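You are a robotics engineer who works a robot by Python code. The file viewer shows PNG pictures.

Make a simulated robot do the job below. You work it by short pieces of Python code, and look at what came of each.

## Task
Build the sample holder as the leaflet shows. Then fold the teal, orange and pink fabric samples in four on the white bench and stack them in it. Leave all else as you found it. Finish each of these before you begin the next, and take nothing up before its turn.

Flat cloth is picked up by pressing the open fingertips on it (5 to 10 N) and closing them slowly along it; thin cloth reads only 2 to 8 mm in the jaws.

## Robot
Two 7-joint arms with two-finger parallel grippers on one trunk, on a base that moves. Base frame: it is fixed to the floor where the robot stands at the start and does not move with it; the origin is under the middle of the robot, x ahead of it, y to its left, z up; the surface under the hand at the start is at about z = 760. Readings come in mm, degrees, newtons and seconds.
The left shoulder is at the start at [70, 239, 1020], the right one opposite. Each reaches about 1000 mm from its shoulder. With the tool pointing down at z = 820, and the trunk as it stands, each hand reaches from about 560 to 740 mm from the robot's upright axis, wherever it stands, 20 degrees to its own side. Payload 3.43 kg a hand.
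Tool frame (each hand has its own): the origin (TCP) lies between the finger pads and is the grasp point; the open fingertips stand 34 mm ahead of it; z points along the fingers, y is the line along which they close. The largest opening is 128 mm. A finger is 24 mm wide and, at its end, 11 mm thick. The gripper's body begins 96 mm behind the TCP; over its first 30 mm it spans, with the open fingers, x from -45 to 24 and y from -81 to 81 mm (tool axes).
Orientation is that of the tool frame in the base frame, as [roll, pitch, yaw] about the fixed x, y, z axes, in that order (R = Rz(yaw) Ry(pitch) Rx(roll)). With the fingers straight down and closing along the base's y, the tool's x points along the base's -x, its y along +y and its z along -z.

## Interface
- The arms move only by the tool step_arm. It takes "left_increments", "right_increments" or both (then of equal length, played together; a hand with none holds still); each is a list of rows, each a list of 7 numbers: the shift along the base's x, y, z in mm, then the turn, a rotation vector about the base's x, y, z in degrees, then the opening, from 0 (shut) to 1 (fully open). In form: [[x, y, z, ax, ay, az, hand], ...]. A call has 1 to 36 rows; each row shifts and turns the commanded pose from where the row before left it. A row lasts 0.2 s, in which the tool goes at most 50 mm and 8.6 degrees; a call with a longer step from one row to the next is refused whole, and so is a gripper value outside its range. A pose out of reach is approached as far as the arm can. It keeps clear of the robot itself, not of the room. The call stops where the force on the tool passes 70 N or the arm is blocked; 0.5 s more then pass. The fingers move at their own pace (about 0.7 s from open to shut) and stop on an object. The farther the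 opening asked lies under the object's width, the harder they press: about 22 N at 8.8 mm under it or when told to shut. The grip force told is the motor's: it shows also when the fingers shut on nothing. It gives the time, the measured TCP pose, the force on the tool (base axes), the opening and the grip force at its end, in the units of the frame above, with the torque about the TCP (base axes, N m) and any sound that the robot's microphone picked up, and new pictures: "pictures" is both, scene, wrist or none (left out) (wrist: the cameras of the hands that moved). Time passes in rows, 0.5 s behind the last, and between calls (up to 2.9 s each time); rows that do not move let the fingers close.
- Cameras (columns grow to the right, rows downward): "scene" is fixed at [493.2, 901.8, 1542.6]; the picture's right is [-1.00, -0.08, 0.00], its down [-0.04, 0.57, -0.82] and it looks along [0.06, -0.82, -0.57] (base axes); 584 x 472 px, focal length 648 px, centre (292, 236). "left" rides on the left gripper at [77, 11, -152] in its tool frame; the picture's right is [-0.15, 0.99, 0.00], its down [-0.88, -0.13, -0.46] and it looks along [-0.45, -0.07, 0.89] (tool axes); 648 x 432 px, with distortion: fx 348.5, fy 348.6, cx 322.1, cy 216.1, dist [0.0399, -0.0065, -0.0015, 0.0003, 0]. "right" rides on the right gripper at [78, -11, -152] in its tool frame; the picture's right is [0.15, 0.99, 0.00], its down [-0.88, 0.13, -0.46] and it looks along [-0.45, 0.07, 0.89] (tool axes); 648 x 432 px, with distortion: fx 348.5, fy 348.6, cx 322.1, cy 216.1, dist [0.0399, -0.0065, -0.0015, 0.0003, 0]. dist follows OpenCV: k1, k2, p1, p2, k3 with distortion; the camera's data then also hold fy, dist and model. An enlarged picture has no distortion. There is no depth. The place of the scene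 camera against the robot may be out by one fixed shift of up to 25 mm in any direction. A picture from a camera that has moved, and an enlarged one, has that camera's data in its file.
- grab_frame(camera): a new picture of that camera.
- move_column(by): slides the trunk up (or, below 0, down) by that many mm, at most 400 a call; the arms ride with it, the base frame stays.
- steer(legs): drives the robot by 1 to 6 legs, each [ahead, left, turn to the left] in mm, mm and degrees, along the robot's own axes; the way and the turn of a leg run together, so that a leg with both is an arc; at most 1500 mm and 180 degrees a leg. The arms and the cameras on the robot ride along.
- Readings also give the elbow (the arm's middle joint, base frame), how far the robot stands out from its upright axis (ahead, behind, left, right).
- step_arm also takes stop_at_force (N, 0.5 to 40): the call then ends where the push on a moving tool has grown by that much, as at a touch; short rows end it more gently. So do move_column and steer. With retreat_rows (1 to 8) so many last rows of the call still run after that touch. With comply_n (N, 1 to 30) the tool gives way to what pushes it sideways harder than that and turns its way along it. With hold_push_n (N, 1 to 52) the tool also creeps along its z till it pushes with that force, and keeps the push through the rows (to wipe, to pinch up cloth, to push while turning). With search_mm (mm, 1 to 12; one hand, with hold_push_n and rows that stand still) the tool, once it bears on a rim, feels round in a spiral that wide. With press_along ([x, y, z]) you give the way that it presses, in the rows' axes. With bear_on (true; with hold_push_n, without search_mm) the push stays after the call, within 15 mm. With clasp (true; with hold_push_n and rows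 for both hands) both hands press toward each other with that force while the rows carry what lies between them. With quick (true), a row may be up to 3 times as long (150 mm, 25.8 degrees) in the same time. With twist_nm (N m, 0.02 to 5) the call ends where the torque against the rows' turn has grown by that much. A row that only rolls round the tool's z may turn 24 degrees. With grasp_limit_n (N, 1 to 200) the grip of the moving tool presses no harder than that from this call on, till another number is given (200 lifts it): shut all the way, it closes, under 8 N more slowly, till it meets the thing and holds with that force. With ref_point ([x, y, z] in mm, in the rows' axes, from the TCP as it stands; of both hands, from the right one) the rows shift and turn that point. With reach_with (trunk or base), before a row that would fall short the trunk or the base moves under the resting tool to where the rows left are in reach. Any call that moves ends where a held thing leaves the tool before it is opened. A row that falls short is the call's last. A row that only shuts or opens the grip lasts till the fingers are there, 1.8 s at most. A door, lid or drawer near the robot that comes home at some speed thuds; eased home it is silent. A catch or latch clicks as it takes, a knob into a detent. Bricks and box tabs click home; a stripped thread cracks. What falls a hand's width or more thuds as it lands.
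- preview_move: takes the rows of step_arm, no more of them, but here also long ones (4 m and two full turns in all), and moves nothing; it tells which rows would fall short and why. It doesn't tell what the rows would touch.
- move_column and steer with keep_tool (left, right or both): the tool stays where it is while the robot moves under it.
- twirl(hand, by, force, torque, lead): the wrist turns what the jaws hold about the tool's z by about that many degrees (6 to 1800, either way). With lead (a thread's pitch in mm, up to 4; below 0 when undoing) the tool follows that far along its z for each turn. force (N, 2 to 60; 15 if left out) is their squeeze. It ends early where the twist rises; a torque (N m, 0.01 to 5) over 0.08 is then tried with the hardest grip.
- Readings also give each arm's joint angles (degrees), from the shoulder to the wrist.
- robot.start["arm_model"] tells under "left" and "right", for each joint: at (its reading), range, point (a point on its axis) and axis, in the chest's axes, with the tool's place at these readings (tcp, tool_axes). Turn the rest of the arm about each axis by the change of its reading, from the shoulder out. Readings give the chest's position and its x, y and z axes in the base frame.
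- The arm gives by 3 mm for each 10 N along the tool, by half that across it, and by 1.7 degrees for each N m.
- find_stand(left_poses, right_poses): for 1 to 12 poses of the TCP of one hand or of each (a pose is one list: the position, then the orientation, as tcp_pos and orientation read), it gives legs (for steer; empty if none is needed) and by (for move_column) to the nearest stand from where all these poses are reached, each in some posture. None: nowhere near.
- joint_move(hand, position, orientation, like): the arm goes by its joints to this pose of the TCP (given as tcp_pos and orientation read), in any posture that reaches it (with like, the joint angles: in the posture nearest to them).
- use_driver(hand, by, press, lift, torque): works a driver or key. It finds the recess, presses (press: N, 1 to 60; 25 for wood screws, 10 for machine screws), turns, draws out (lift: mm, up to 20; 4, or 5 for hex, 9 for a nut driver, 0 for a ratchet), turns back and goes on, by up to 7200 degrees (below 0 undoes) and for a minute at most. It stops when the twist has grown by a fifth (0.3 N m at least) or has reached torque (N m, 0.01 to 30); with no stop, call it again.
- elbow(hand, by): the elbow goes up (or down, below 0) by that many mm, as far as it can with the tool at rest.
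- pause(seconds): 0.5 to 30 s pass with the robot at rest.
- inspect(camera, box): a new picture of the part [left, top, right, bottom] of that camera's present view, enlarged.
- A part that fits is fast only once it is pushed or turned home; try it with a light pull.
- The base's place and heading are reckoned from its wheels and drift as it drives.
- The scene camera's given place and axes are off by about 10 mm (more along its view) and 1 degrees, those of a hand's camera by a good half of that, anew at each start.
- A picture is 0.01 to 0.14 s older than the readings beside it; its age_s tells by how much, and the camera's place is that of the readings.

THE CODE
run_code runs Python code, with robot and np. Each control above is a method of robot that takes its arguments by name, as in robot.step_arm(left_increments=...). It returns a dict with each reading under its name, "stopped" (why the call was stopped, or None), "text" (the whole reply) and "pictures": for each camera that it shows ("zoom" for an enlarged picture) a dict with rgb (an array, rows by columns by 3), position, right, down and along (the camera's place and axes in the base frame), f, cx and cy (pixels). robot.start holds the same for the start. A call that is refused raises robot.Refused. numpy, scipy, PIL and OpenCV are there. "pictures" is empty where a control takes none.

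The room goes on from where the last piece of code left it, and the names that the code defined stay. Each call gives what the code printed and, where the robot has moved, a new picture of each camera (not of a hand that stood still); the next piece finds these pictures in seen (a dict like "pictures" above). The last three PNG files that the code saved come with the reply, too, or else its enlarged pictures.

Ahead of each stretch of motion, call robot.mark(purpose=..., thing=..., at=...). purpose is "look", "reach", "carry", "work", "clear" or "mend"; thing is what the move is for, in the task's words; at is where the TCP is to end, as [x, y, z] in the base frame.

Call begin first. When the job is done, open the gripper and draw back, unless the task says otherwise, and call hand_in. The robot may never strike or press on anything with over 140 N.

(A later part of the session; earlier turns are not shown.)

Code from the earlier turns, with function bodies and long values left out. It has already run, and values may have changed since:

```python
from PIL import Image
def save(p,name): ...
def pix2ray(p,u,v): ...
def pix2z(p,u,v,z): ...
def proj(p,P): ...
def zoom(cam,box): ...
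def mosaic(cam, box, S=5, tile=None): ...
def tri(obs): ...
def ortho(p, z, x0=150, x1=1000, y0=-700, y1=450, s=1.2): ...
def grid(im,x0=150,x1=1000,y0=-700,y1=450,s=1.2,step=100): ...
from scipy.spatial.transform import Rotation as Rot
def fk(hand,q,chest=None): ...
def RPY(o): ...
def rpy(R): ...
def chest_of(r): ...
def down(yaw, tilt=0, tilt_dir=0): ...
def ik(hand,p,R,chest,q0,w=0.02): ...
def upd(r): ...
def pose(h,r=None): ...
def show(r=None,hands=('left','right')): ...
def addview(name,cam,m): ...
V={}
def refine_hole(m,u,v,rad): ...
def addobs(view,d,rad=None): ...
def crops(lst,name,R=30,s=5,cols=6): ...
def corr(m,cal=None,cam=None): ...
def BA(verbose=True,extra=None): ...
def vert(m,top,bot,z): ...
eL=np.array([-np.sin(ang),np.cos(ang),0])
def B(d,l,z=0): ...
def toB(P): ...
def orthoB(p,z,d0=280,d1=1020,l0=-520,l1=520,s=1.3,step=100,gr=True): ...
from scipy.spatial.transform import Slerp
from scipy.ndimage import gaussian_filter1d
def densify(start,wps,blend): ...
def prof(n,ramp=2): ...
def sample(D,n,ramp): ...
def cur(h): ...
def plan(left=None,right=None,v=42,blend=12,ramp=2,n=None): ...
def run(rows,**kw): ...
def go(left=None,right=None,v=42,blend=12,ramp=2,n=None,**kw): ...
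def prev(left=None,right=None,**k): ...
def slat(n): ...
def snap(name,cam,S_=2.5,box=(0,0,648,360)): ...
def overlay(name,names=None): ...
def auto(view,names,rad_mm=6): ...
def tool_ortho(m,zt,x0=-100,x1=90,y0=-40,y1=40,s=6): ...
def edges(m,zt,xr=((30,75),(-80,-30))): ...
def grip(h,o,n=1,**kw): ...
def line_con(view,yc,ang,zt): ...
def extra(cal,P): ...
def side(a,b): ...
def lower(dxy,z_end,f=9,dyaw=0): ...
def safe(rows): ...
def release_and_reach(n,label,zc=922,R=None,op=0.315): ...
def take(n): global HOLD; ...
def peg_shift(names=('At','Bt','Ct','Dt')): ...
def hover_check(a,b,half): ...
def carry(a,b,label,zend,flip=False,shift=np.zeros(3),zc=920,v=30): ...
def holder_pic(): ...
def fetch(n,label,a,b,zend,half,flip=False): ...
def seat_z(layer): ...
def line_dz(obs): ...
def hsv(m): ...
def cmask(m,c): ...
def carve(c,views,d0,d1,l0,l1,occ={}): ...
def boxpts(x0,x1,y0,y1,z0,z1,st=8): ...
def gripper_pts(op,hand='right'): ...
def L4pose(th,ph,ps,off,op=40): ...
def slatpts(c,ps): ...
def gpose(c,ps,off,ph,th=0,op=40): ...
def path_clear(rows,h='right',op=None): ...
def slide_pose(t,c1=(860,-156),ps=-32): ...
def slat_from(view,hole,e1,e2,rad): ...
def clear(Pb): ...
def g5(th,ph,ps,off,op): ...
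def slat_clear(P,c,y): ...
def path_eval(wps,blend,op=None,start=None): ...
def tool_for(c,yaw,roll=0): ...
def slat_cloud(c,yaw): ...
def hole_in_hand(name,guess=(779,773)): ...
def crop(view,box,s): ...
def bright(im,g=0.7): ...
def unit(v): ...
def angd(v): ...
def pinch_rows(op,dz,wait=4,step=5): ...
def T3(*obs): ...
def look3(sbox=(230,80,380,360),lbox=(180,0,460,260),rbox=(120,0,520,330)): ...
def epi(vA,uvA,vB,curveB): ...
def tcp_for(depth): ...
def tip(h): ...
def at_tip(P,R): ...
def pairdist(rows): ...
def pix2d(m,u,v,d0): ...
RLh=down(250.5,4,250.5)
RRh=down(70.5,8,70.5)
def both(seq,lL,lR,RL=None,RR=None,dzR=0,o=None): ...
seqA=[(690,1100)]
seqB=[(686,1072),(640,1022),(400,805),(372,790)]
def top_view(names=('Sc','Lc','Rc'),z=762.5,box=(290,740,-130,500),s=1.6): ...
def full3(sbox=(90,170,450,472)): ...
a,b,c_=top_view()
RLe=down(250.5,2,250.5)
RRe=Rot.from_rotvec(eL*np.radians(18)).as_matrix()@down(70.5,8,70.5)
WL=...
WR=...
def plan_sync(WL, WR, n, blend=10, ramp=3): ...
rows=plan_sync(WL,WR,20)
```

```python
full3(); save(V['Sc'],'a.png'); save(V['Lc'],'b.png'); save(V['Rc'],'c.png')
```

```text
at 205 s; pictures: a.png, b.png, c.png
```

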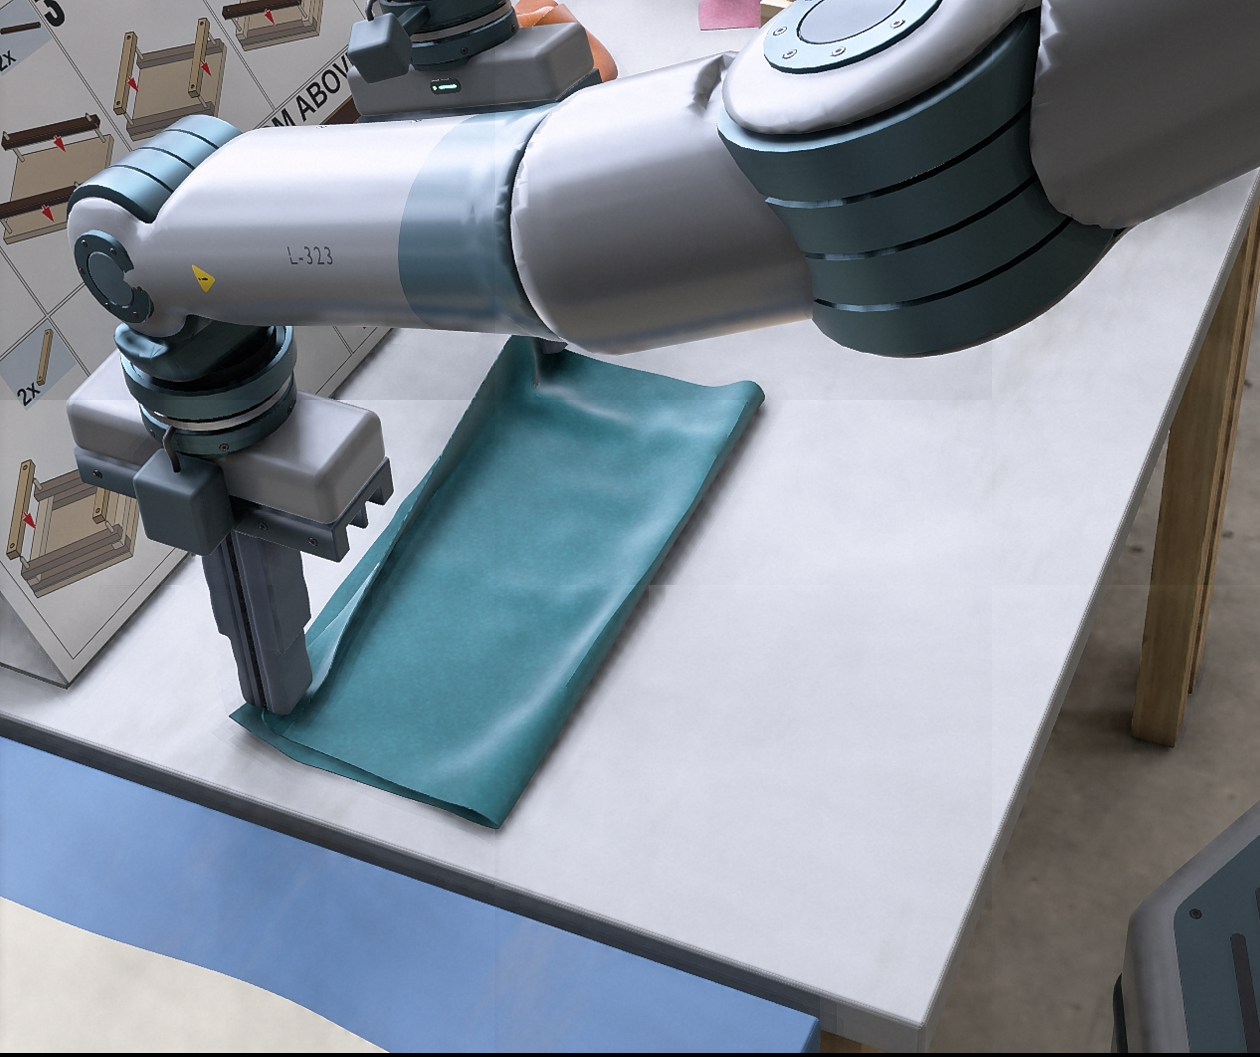

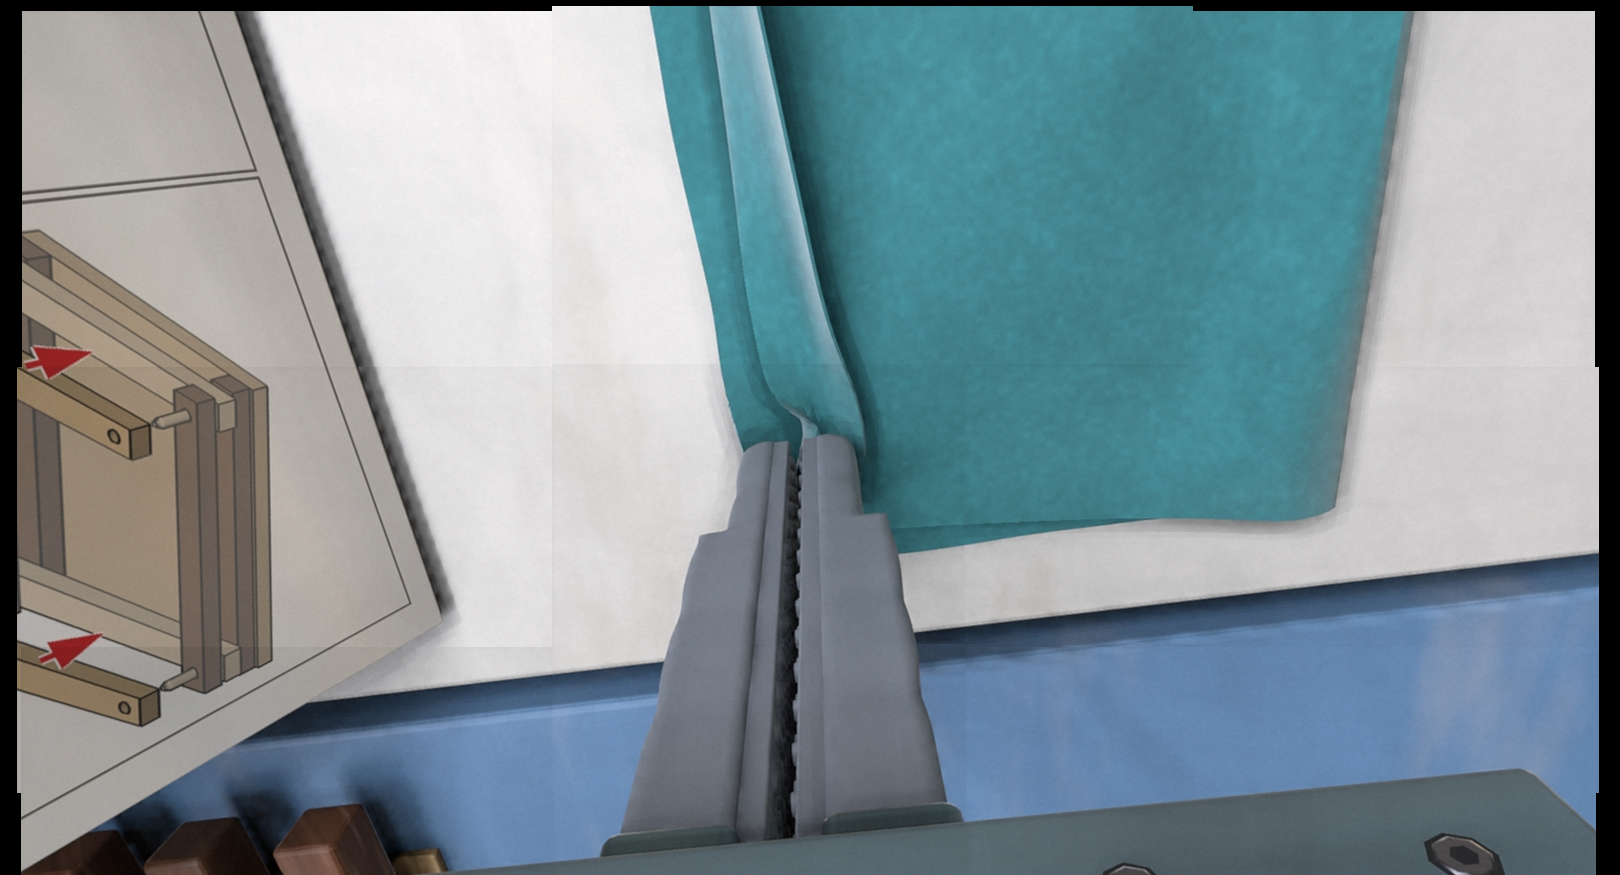

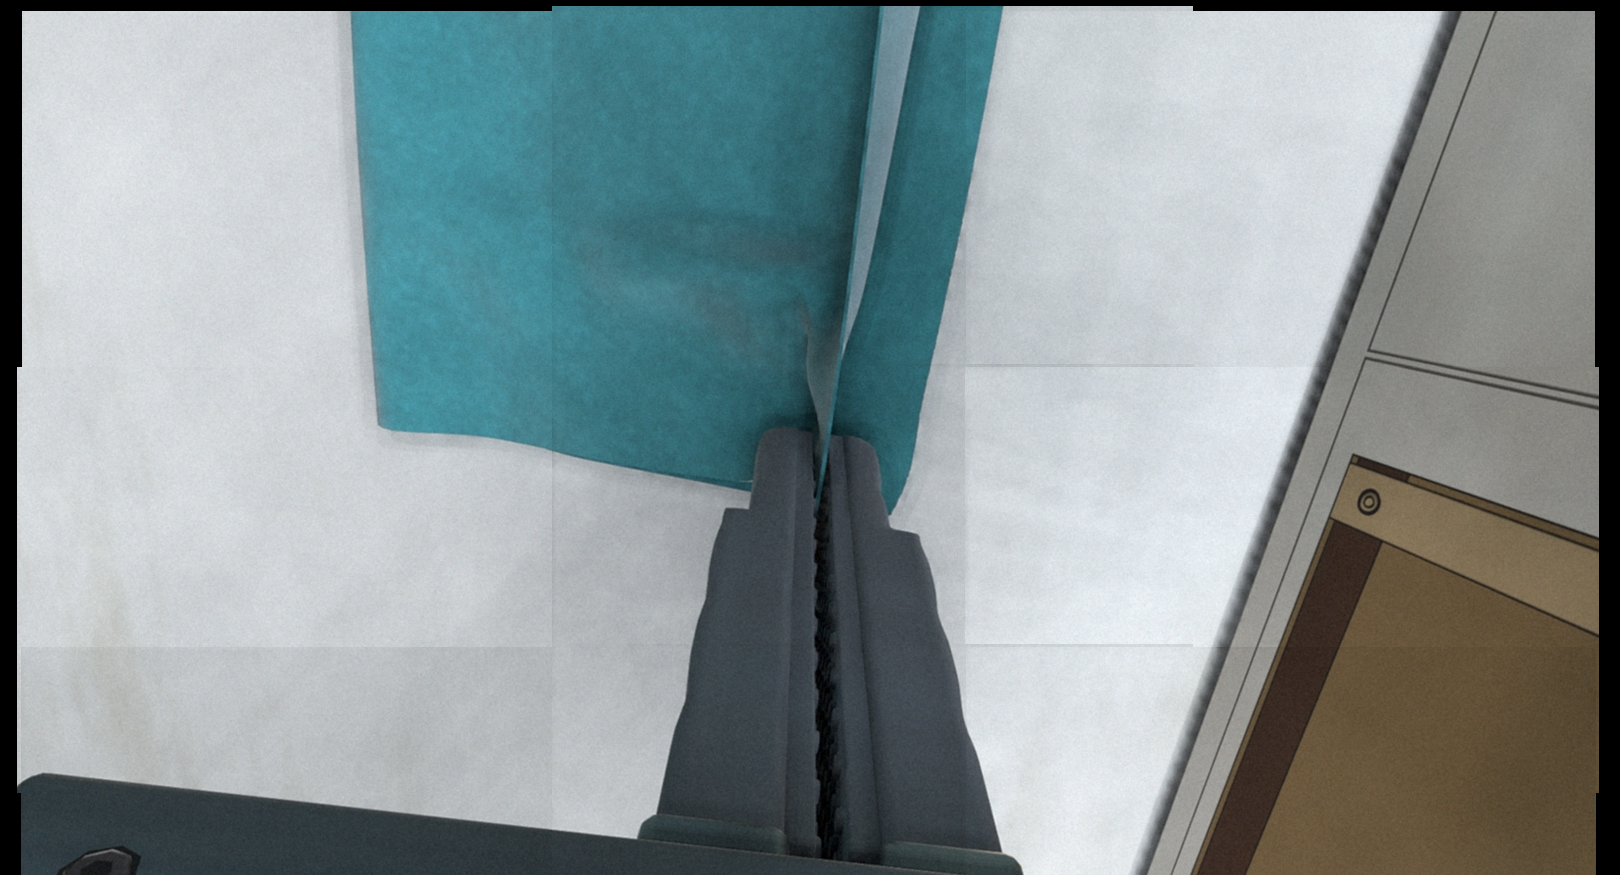

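```python
robot.mark(purpose='clear',thing='teal sample after the first fold',at=[float(x) for x in pose('right')[0]+[0,0,70]])
o=30/128
rowsL=np.array([[*B(0,4,0),0,0,0,0],[0,0,0,0,0,0,.1],[*B(3,0,3),0,0,0,o],[*B(4,0,10),0,0,0,o],[*B(3,0,22),0,0,0,o],[*B(0,0,25),0,0,0,o],[*B(0,0,12),0,0,0,o]])
rowsR=rowsL.copy(); rowsR[0,:3]=0
run({'left':rowsL,'right':rowsR}); show()
```

```text
t 207.7 stopped None chest z 1335.4
  left [751.3, 203.3, 878.2] [-179.6, -2.1, -109.6] F [-0.7, 3.7, -0.8] T [-0.65, -0.25, 0.12] open 29.6 grip 0.1 q [73.7, 21.6, -93.7, 54.5, 84.8, -72.2, 104.3] el [463.0, 367.0, 1218.0]
  right [661.5, -73.3, 878.0] [-161.8, -7.5, 67.9] F [-3.9, -1.5, -2.7] T [0.28, -0.53, -0.31] open 29.8 grip 0.2 q [70.3, 17.6, -90.3, 61.5, -83.8, 76.5, -28.3] el [464.0, -338.0, 1195.0]
at 208 s; pictures: scene, right, left
```

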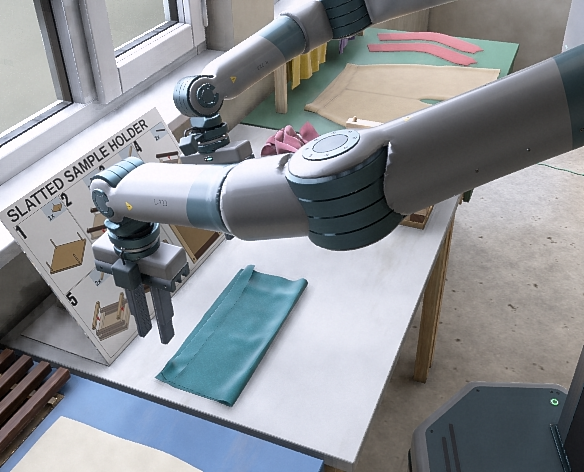

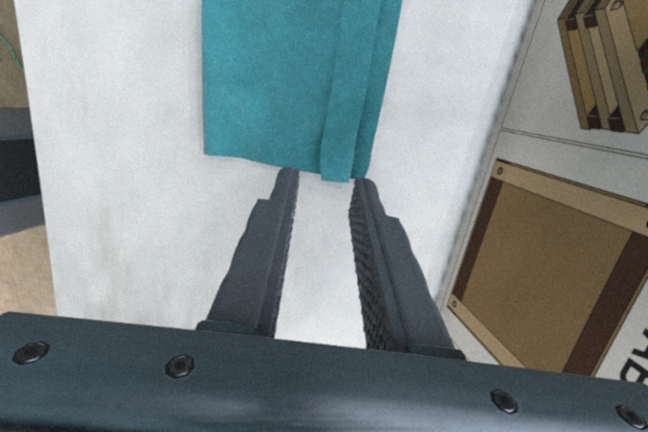

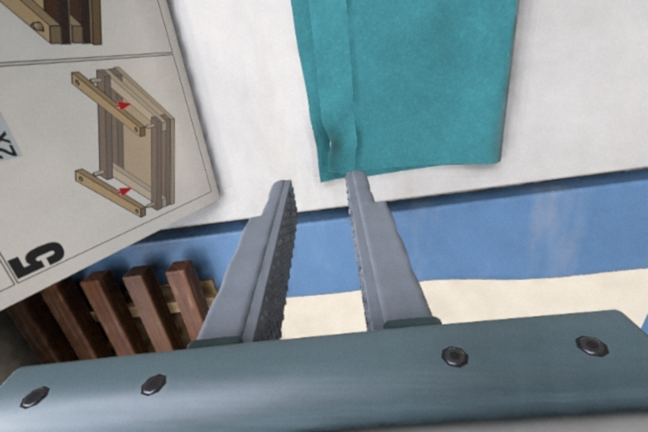

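```python
full3(); save(V['Sc'],'a.png'); save(V['Lc'],'b.png'); save(V['Rc'],'c.png')
```

```text
at 208 s; pictures: a.png, b.png, c.png
```

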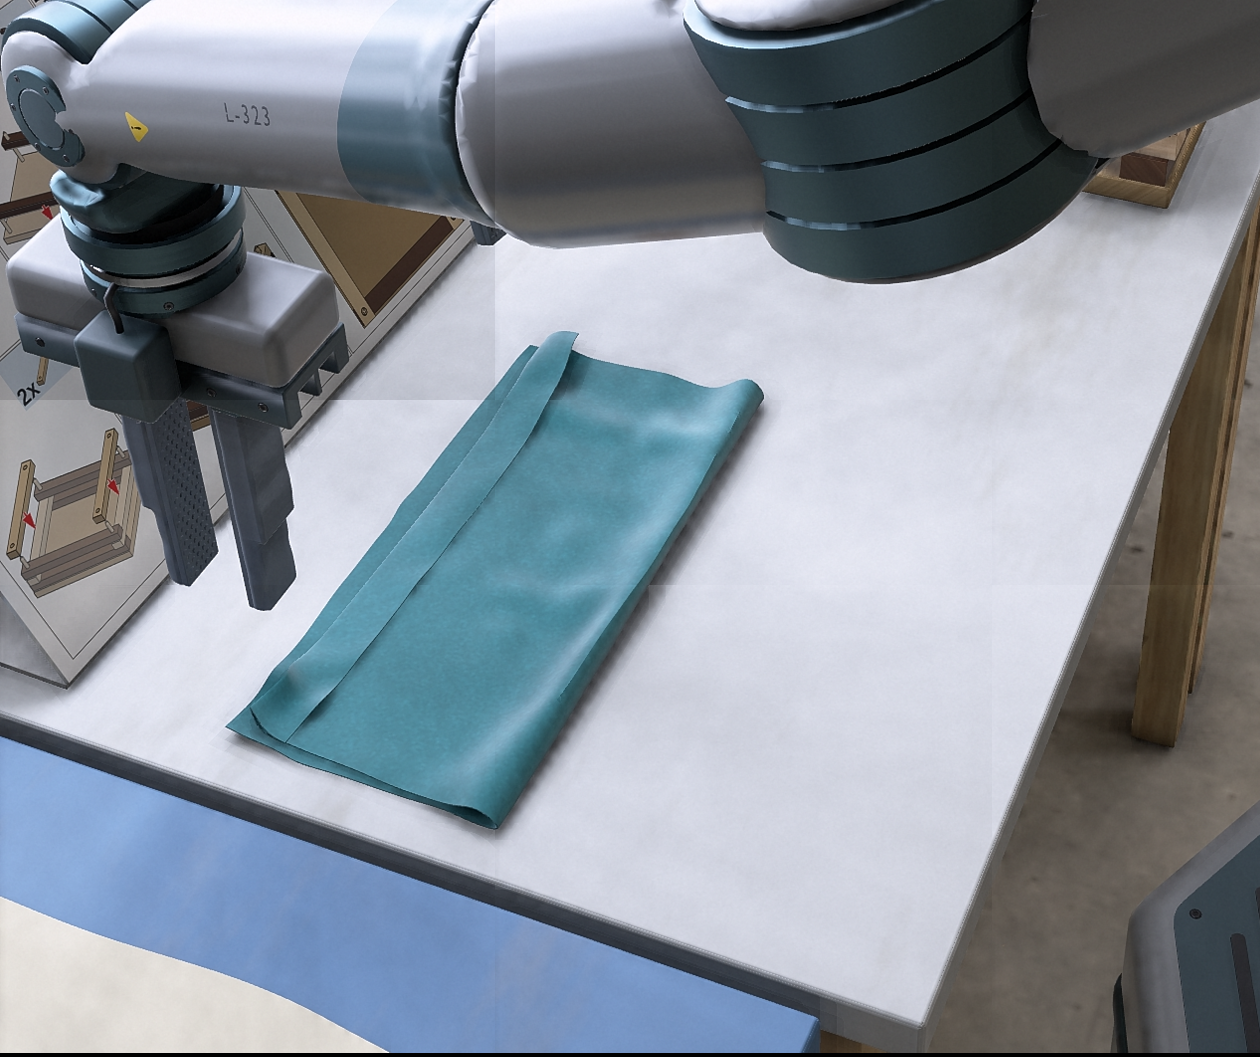

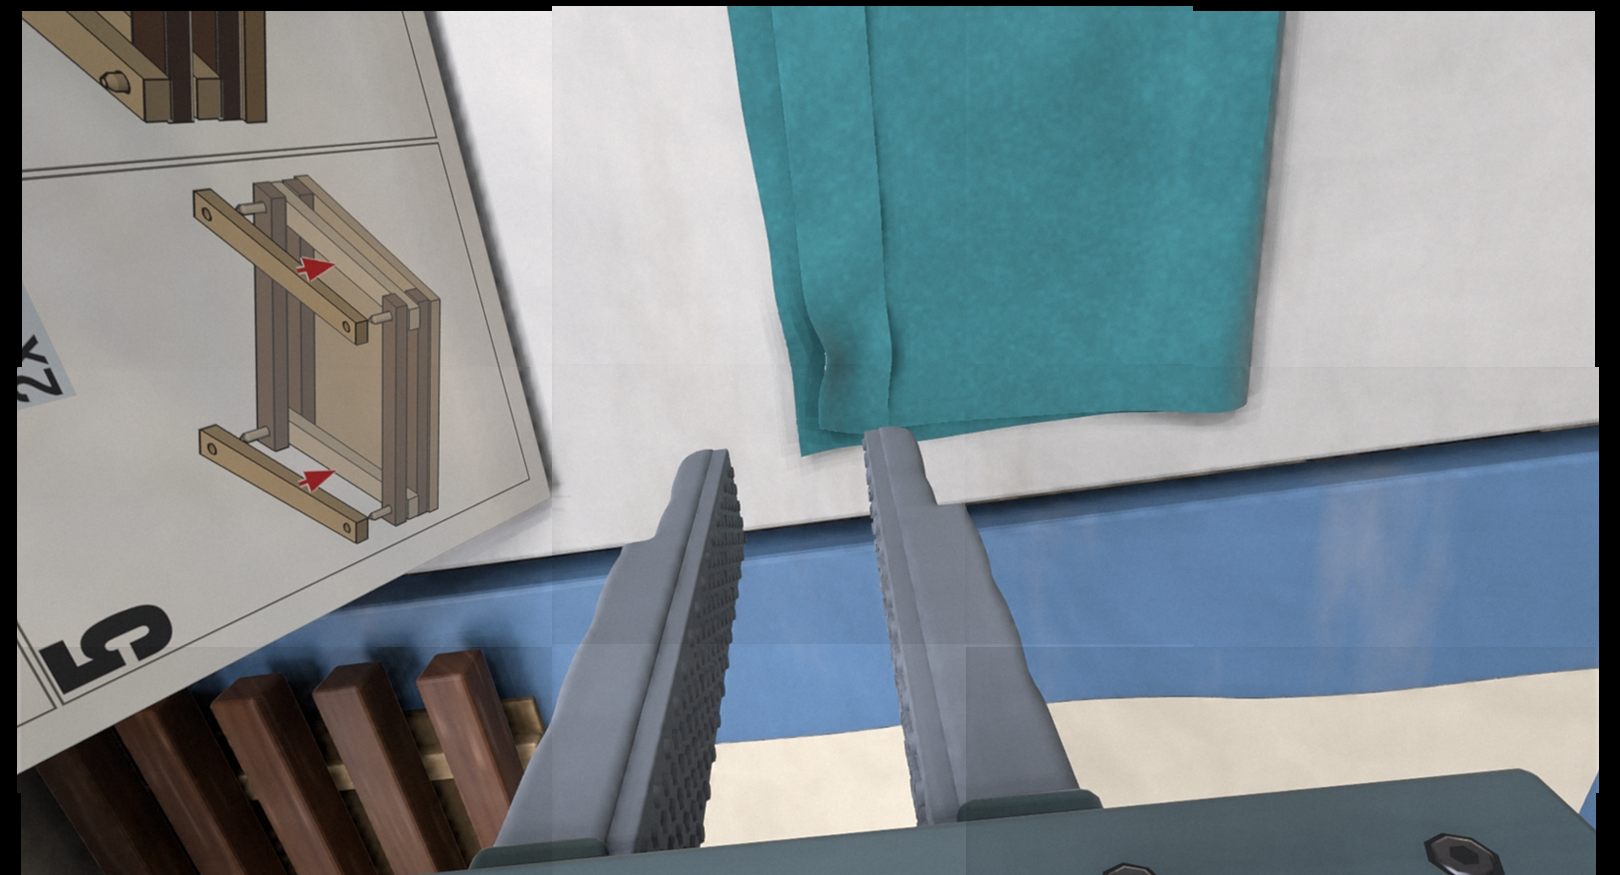

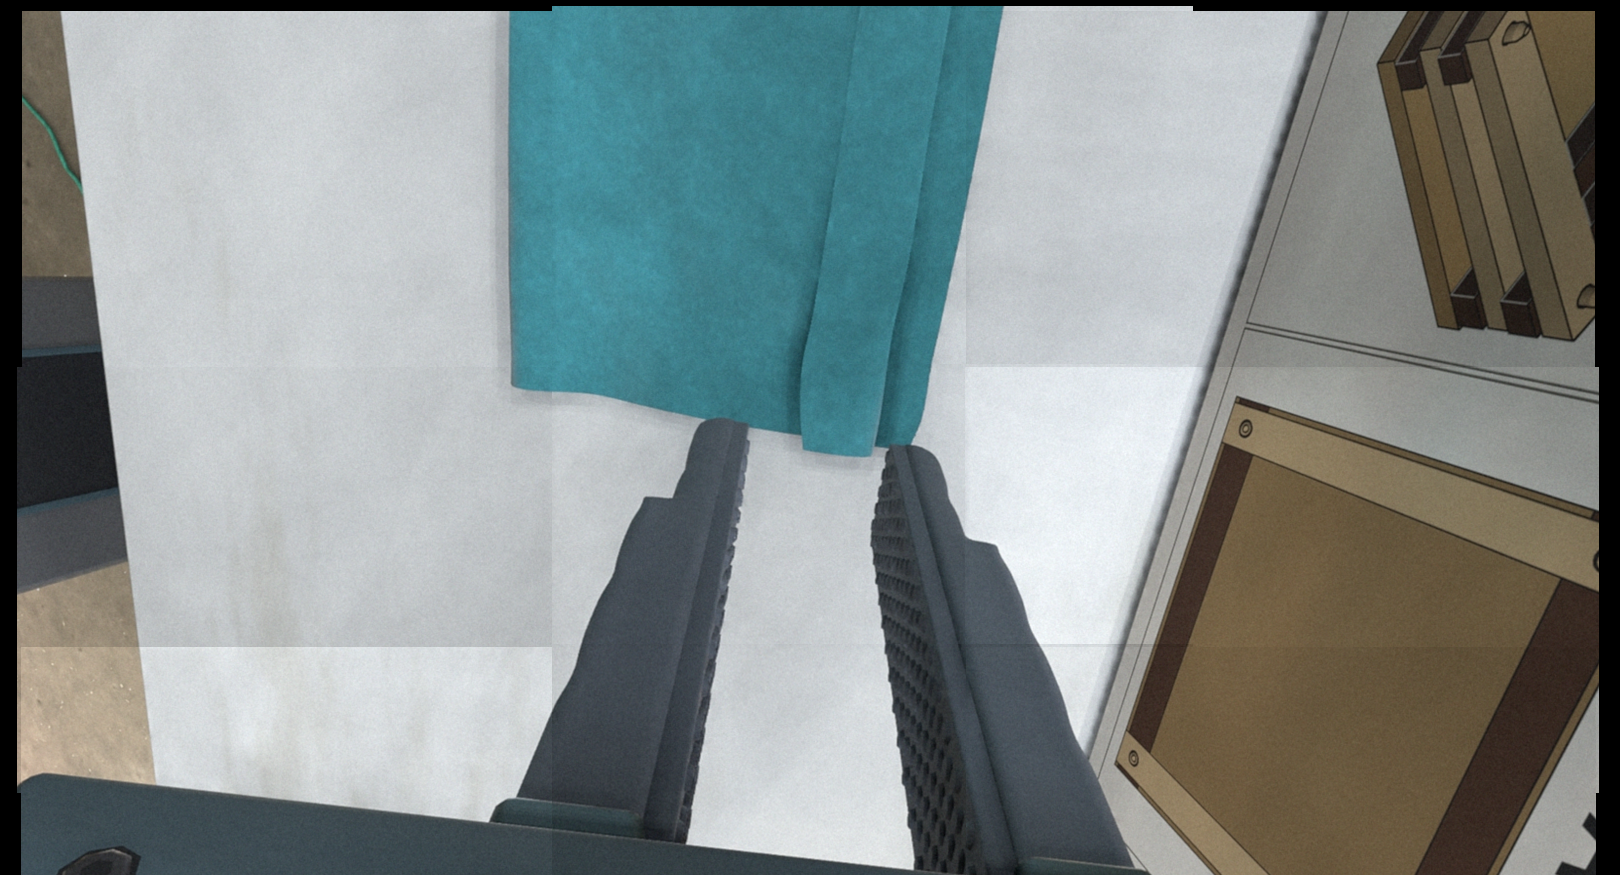

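```python
print('hem right corner',end=' '); T3(('Rc',803,449),('Sc',578,333))
print('hem left corner',end=' '); T3(('Sc',287,741),('Lc',889,427))
print('bottom left corner',end=' '); T3(('Sc',225,727),('Lc',802,456))
print('crease left end',end=' '); T3(('Sc',497,827),('Lc',1247,400))
a,b,c_=top_view(z=766,box=(470,680,120,490),s=3); 
mix=np.where((np.arange(b.shape[1])<(490-300)*3)[None,:,None],b,c_)
Image.fromarray(np.vstack([bright(a,.8),bright(mix,.8)])).save('a.png')
save(mosaic('scene',[140,355,215,405],10),'b.png')
```

```text
hem right corner [616.2 146.5 778.5] err [0.2 0.2]
hem left corner [615.4 455.4 766.7] err [0.5 0.5]
bottom left corner [644.3 460.7 769.4] err [0.1 0.1]
crease left end [503.9 462.2 765.6] err [0. 0.]
at 208 s; pictures: a.png, b.png
```

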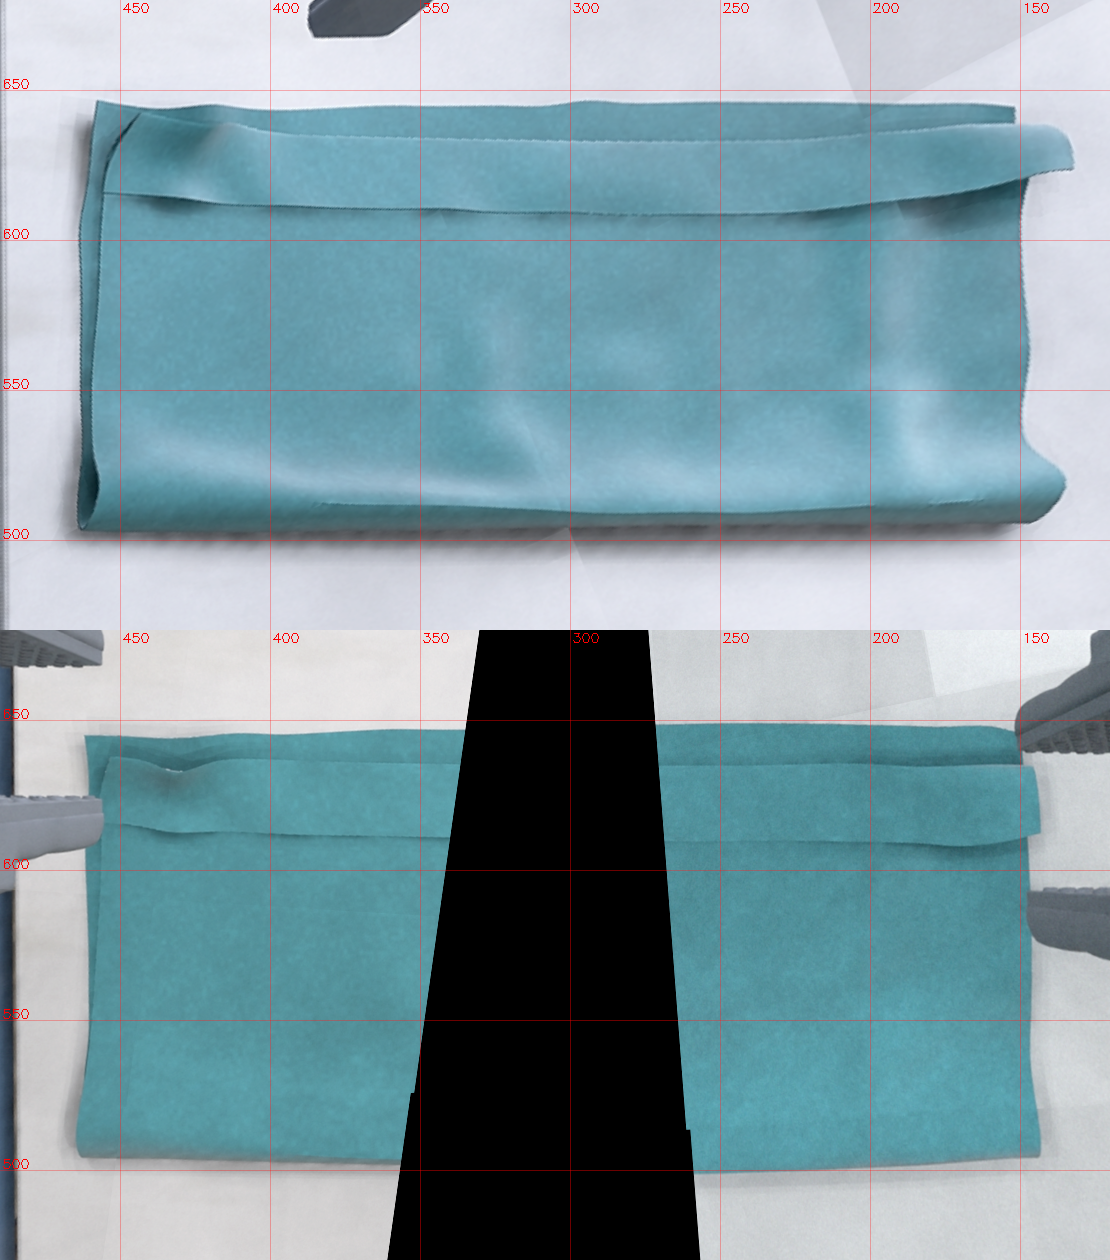

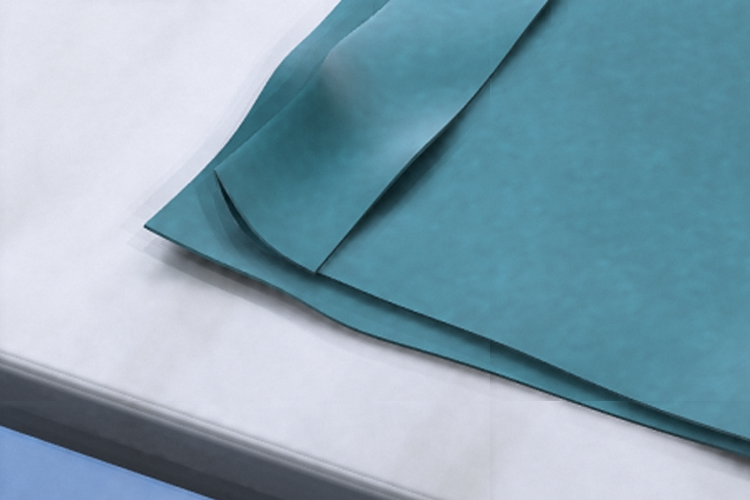

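```python
RLv=down(250.5); RRv=down(70.5)
def near_face(d,l,z,op,R): return (at_tip(B(d+op/2,l,z),R),R,op/128)
robot.mark(purpose='mend',thing='brush open the hem on the teal sample',at=[float(x) for x in near_face(655,168,771,24,RRv)[0]])
go(left=[near_face(602,434,795,48,RLv),near_face(602,434,766.5,48,RLv)],right=[near_face(600,168,795,48,RRv),near_face(600,168,767.5,48,RRv)],v=18,blend=6); show()
print(toB(tip('left')),toB(tip('right')))
full3(); save(V['Sc'],'a.png'); save(V['Lc'],'b.png'); save(V['Rc'],'c.png')
```

```text
t 210.0 stopped None chest z 1334.6
  left [734.3, 199.8, 800.4] [179.7, 0.4, -109.7] F [-1.3, 3.5, 0.6] T [-0.62, -0.35, 0.11] open 47.6 grip 0.2 q [68.3, 18.1, -96.5, 49.3, 81.7, -66.9, 104.5] el [456.0, 342.0, 1177.0]
  right [644.2, -50.0, 801.0] [-179.8, 0.1, 70.5] F [-4.5, 0.1, -2.5] T [-0.1, -0.79, -0.07] open 48.1 grip 0.1 q [68.5, 13.1, -101.3, 69.2, -105.1, 68.1, -9.4] el [463.0, -306.0, 1174.0]
[625.3 433.7 766.4] [623.8 167.8 767. ]
at 210 s; pictures: scene, right, left, a.png, b.png, c.png
```

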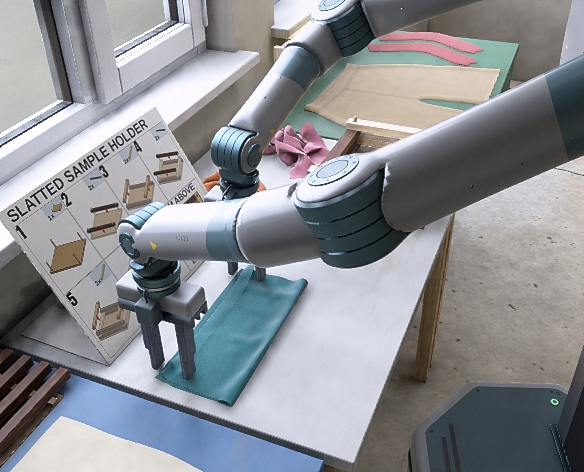

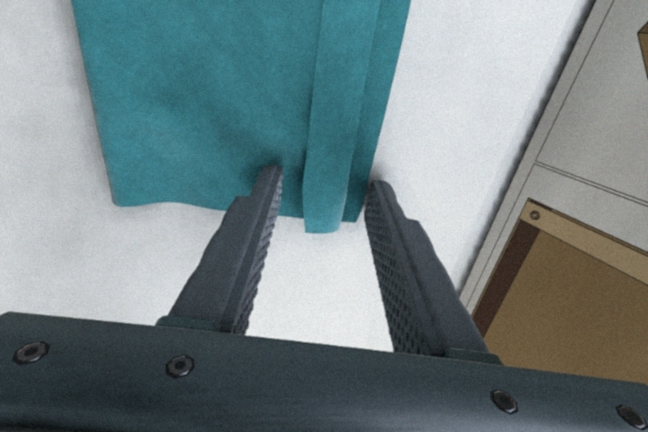

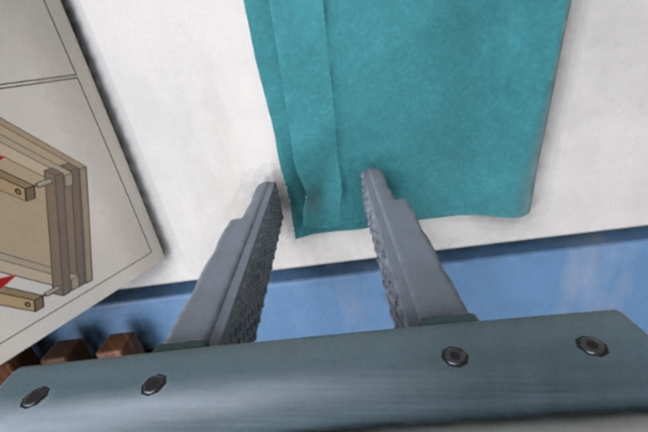

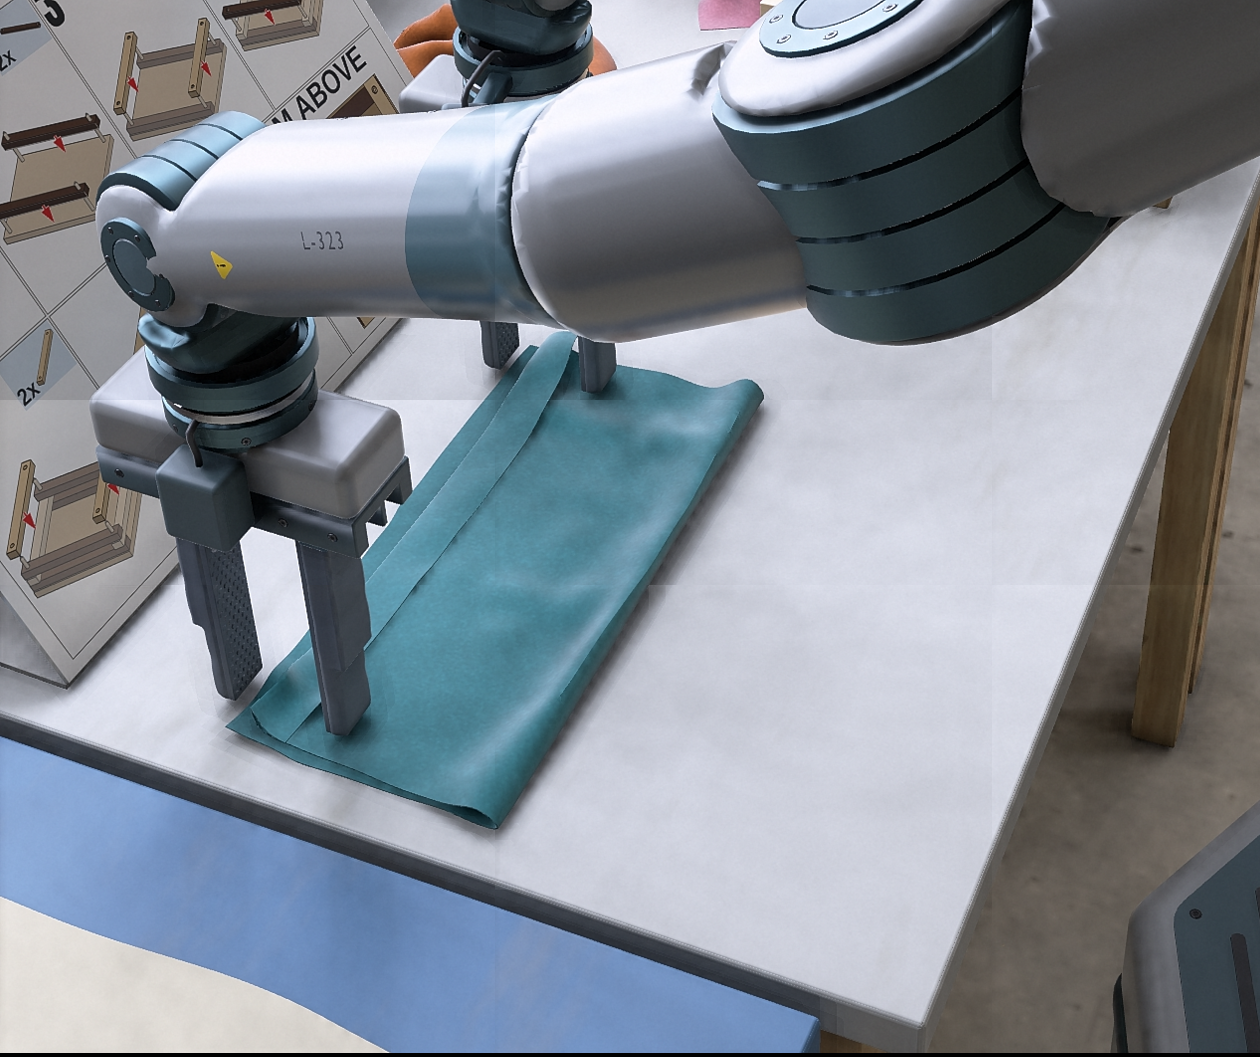

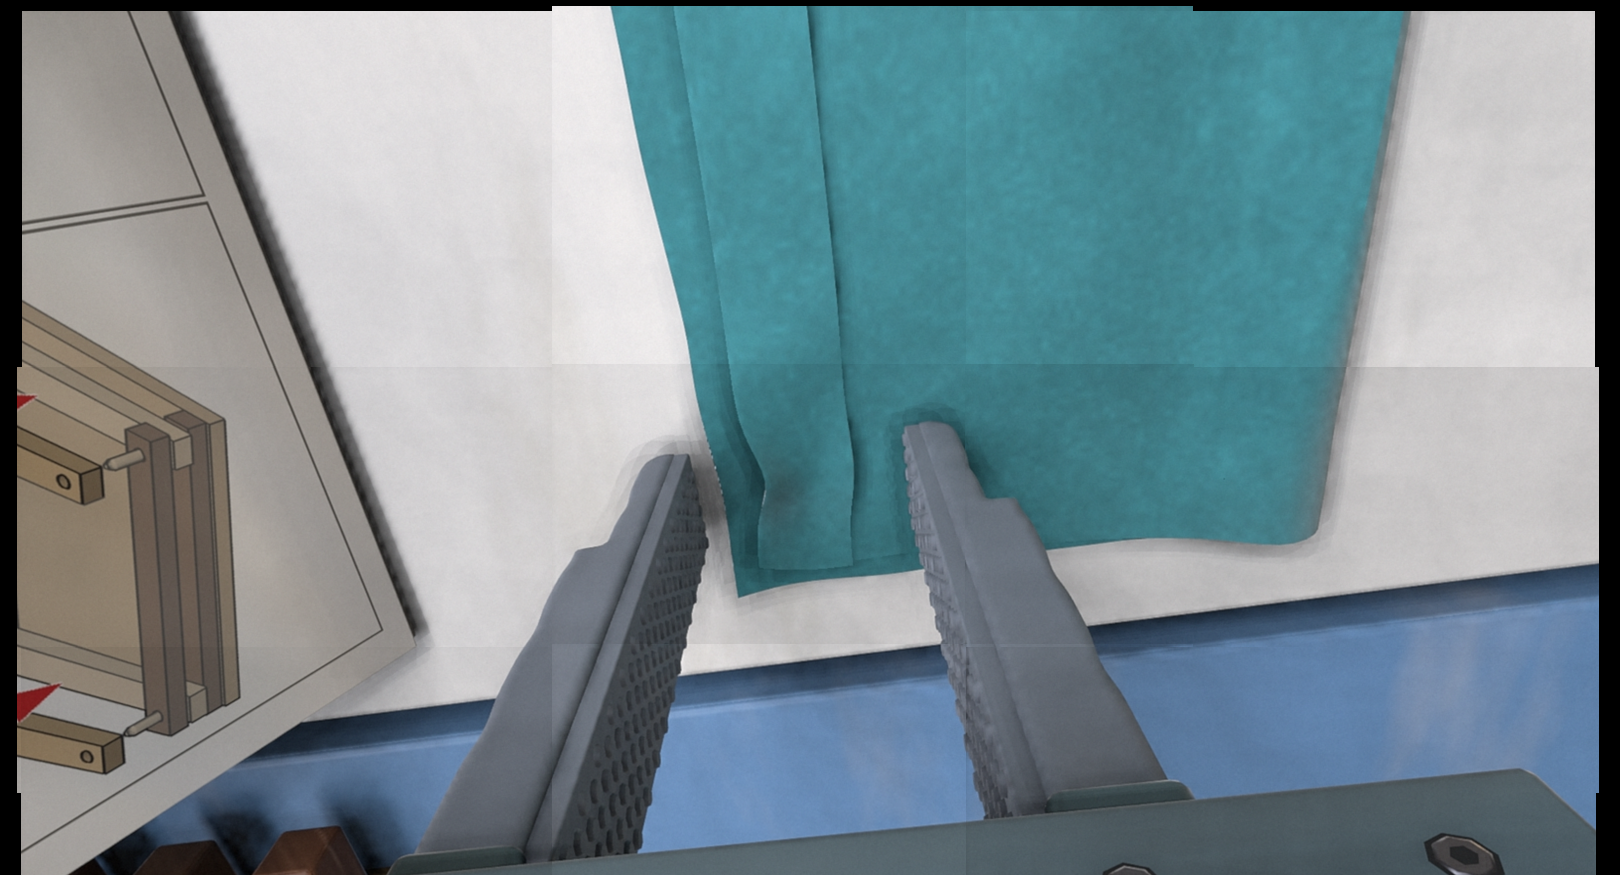

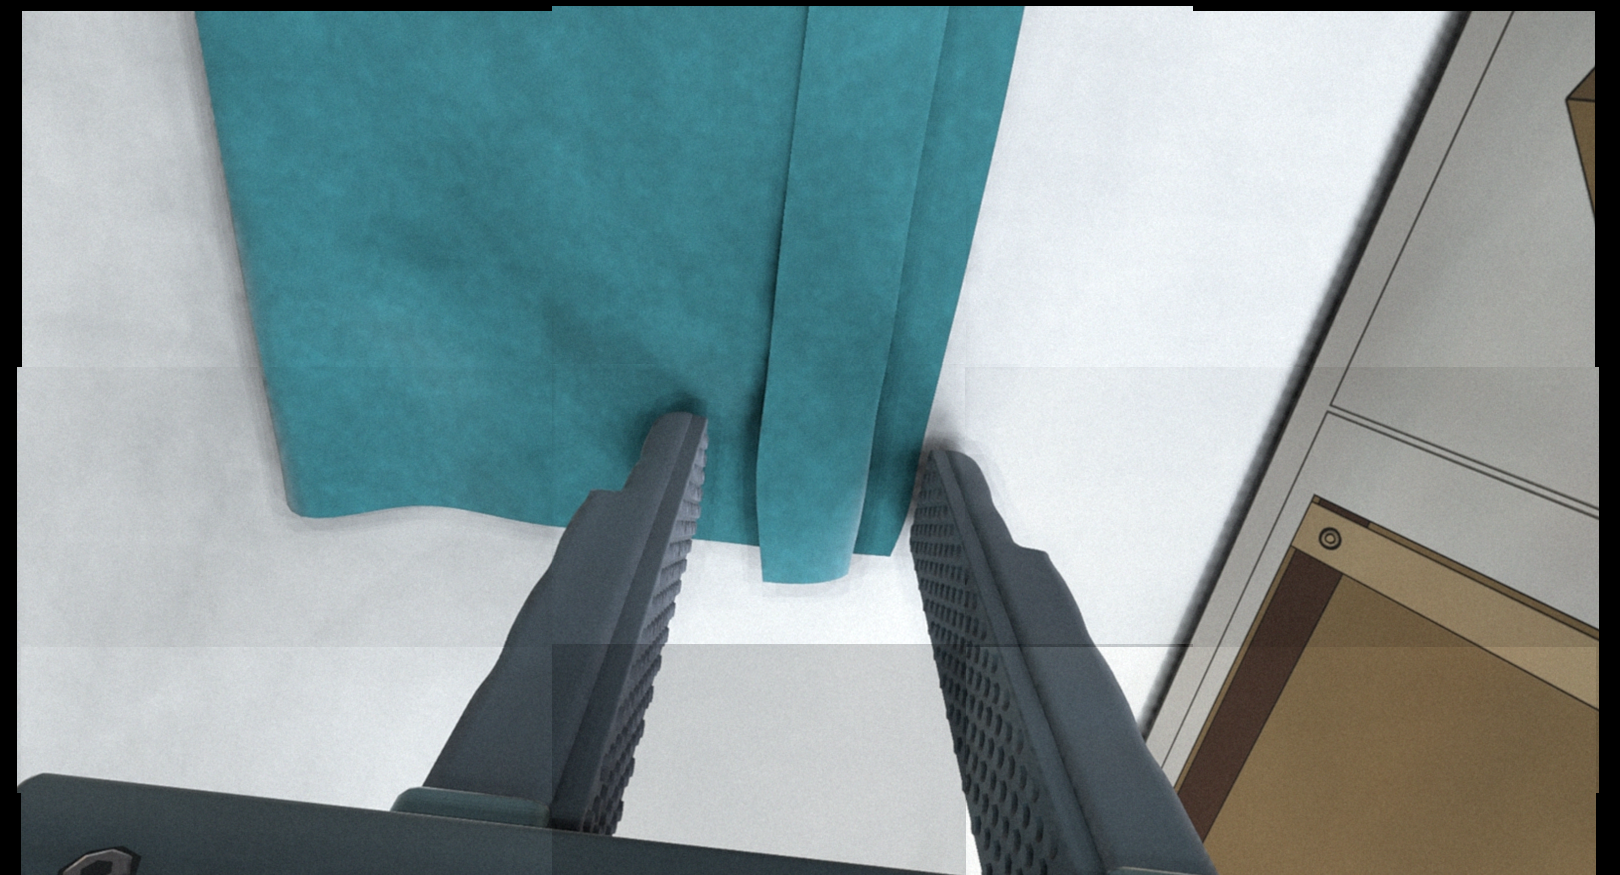

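```python
PLs=[(613,767),(621,772),(632,779),(645,778),(654,773)]; PRs=[(611,769),(619,773),(631,778),(644,776),(653,771)]
rows=plan_sync([near_face(d,434,z,48,RLv) for d,z in PLs],[near_face(d,168,z,48,RRv) for d,z in PRs],10,blend=2,ramp=1)
run(rows); show()
full3(); save(V['Sc'],'a.png'); save(V['Lc'],'b.png'); save(V['Rc'],'c.png')
```

```text
t 212.6 stopped None chest z 1335.0
  left [785.3, 182.8, 806.9] [-179.8, -0.2, -109.2] F [-0.9, 4.1, -0.7] T [-0.74, -0.29, 0.11] open 47.6 grip 0.0 q [68.1, -0.8, -93.7, 7.7, 90.5, -67.4, 79.9] el [466.0, 201.0, 1174.0]
  right [693.9, -67.6, 805.2] [179.8, -0.1, 70.4] F [-5.2, 0.3, -2.9] T [-0.14, -0.92, -0.08] open 48.1 grip 0.1 q [68.9, 10.7, -99.4, 57.4, -101.6, 67.7, -19.6] el [466.0, -287.0, 1177.0]
  ! left hand out of reach, approached as far as the arm can: row 10 (row 10: the arm is stretched; short by 4.0 mm and 0.0 degrees)
at 213 s; pictures: scene, right, left, a.png, b.png, c.png
```

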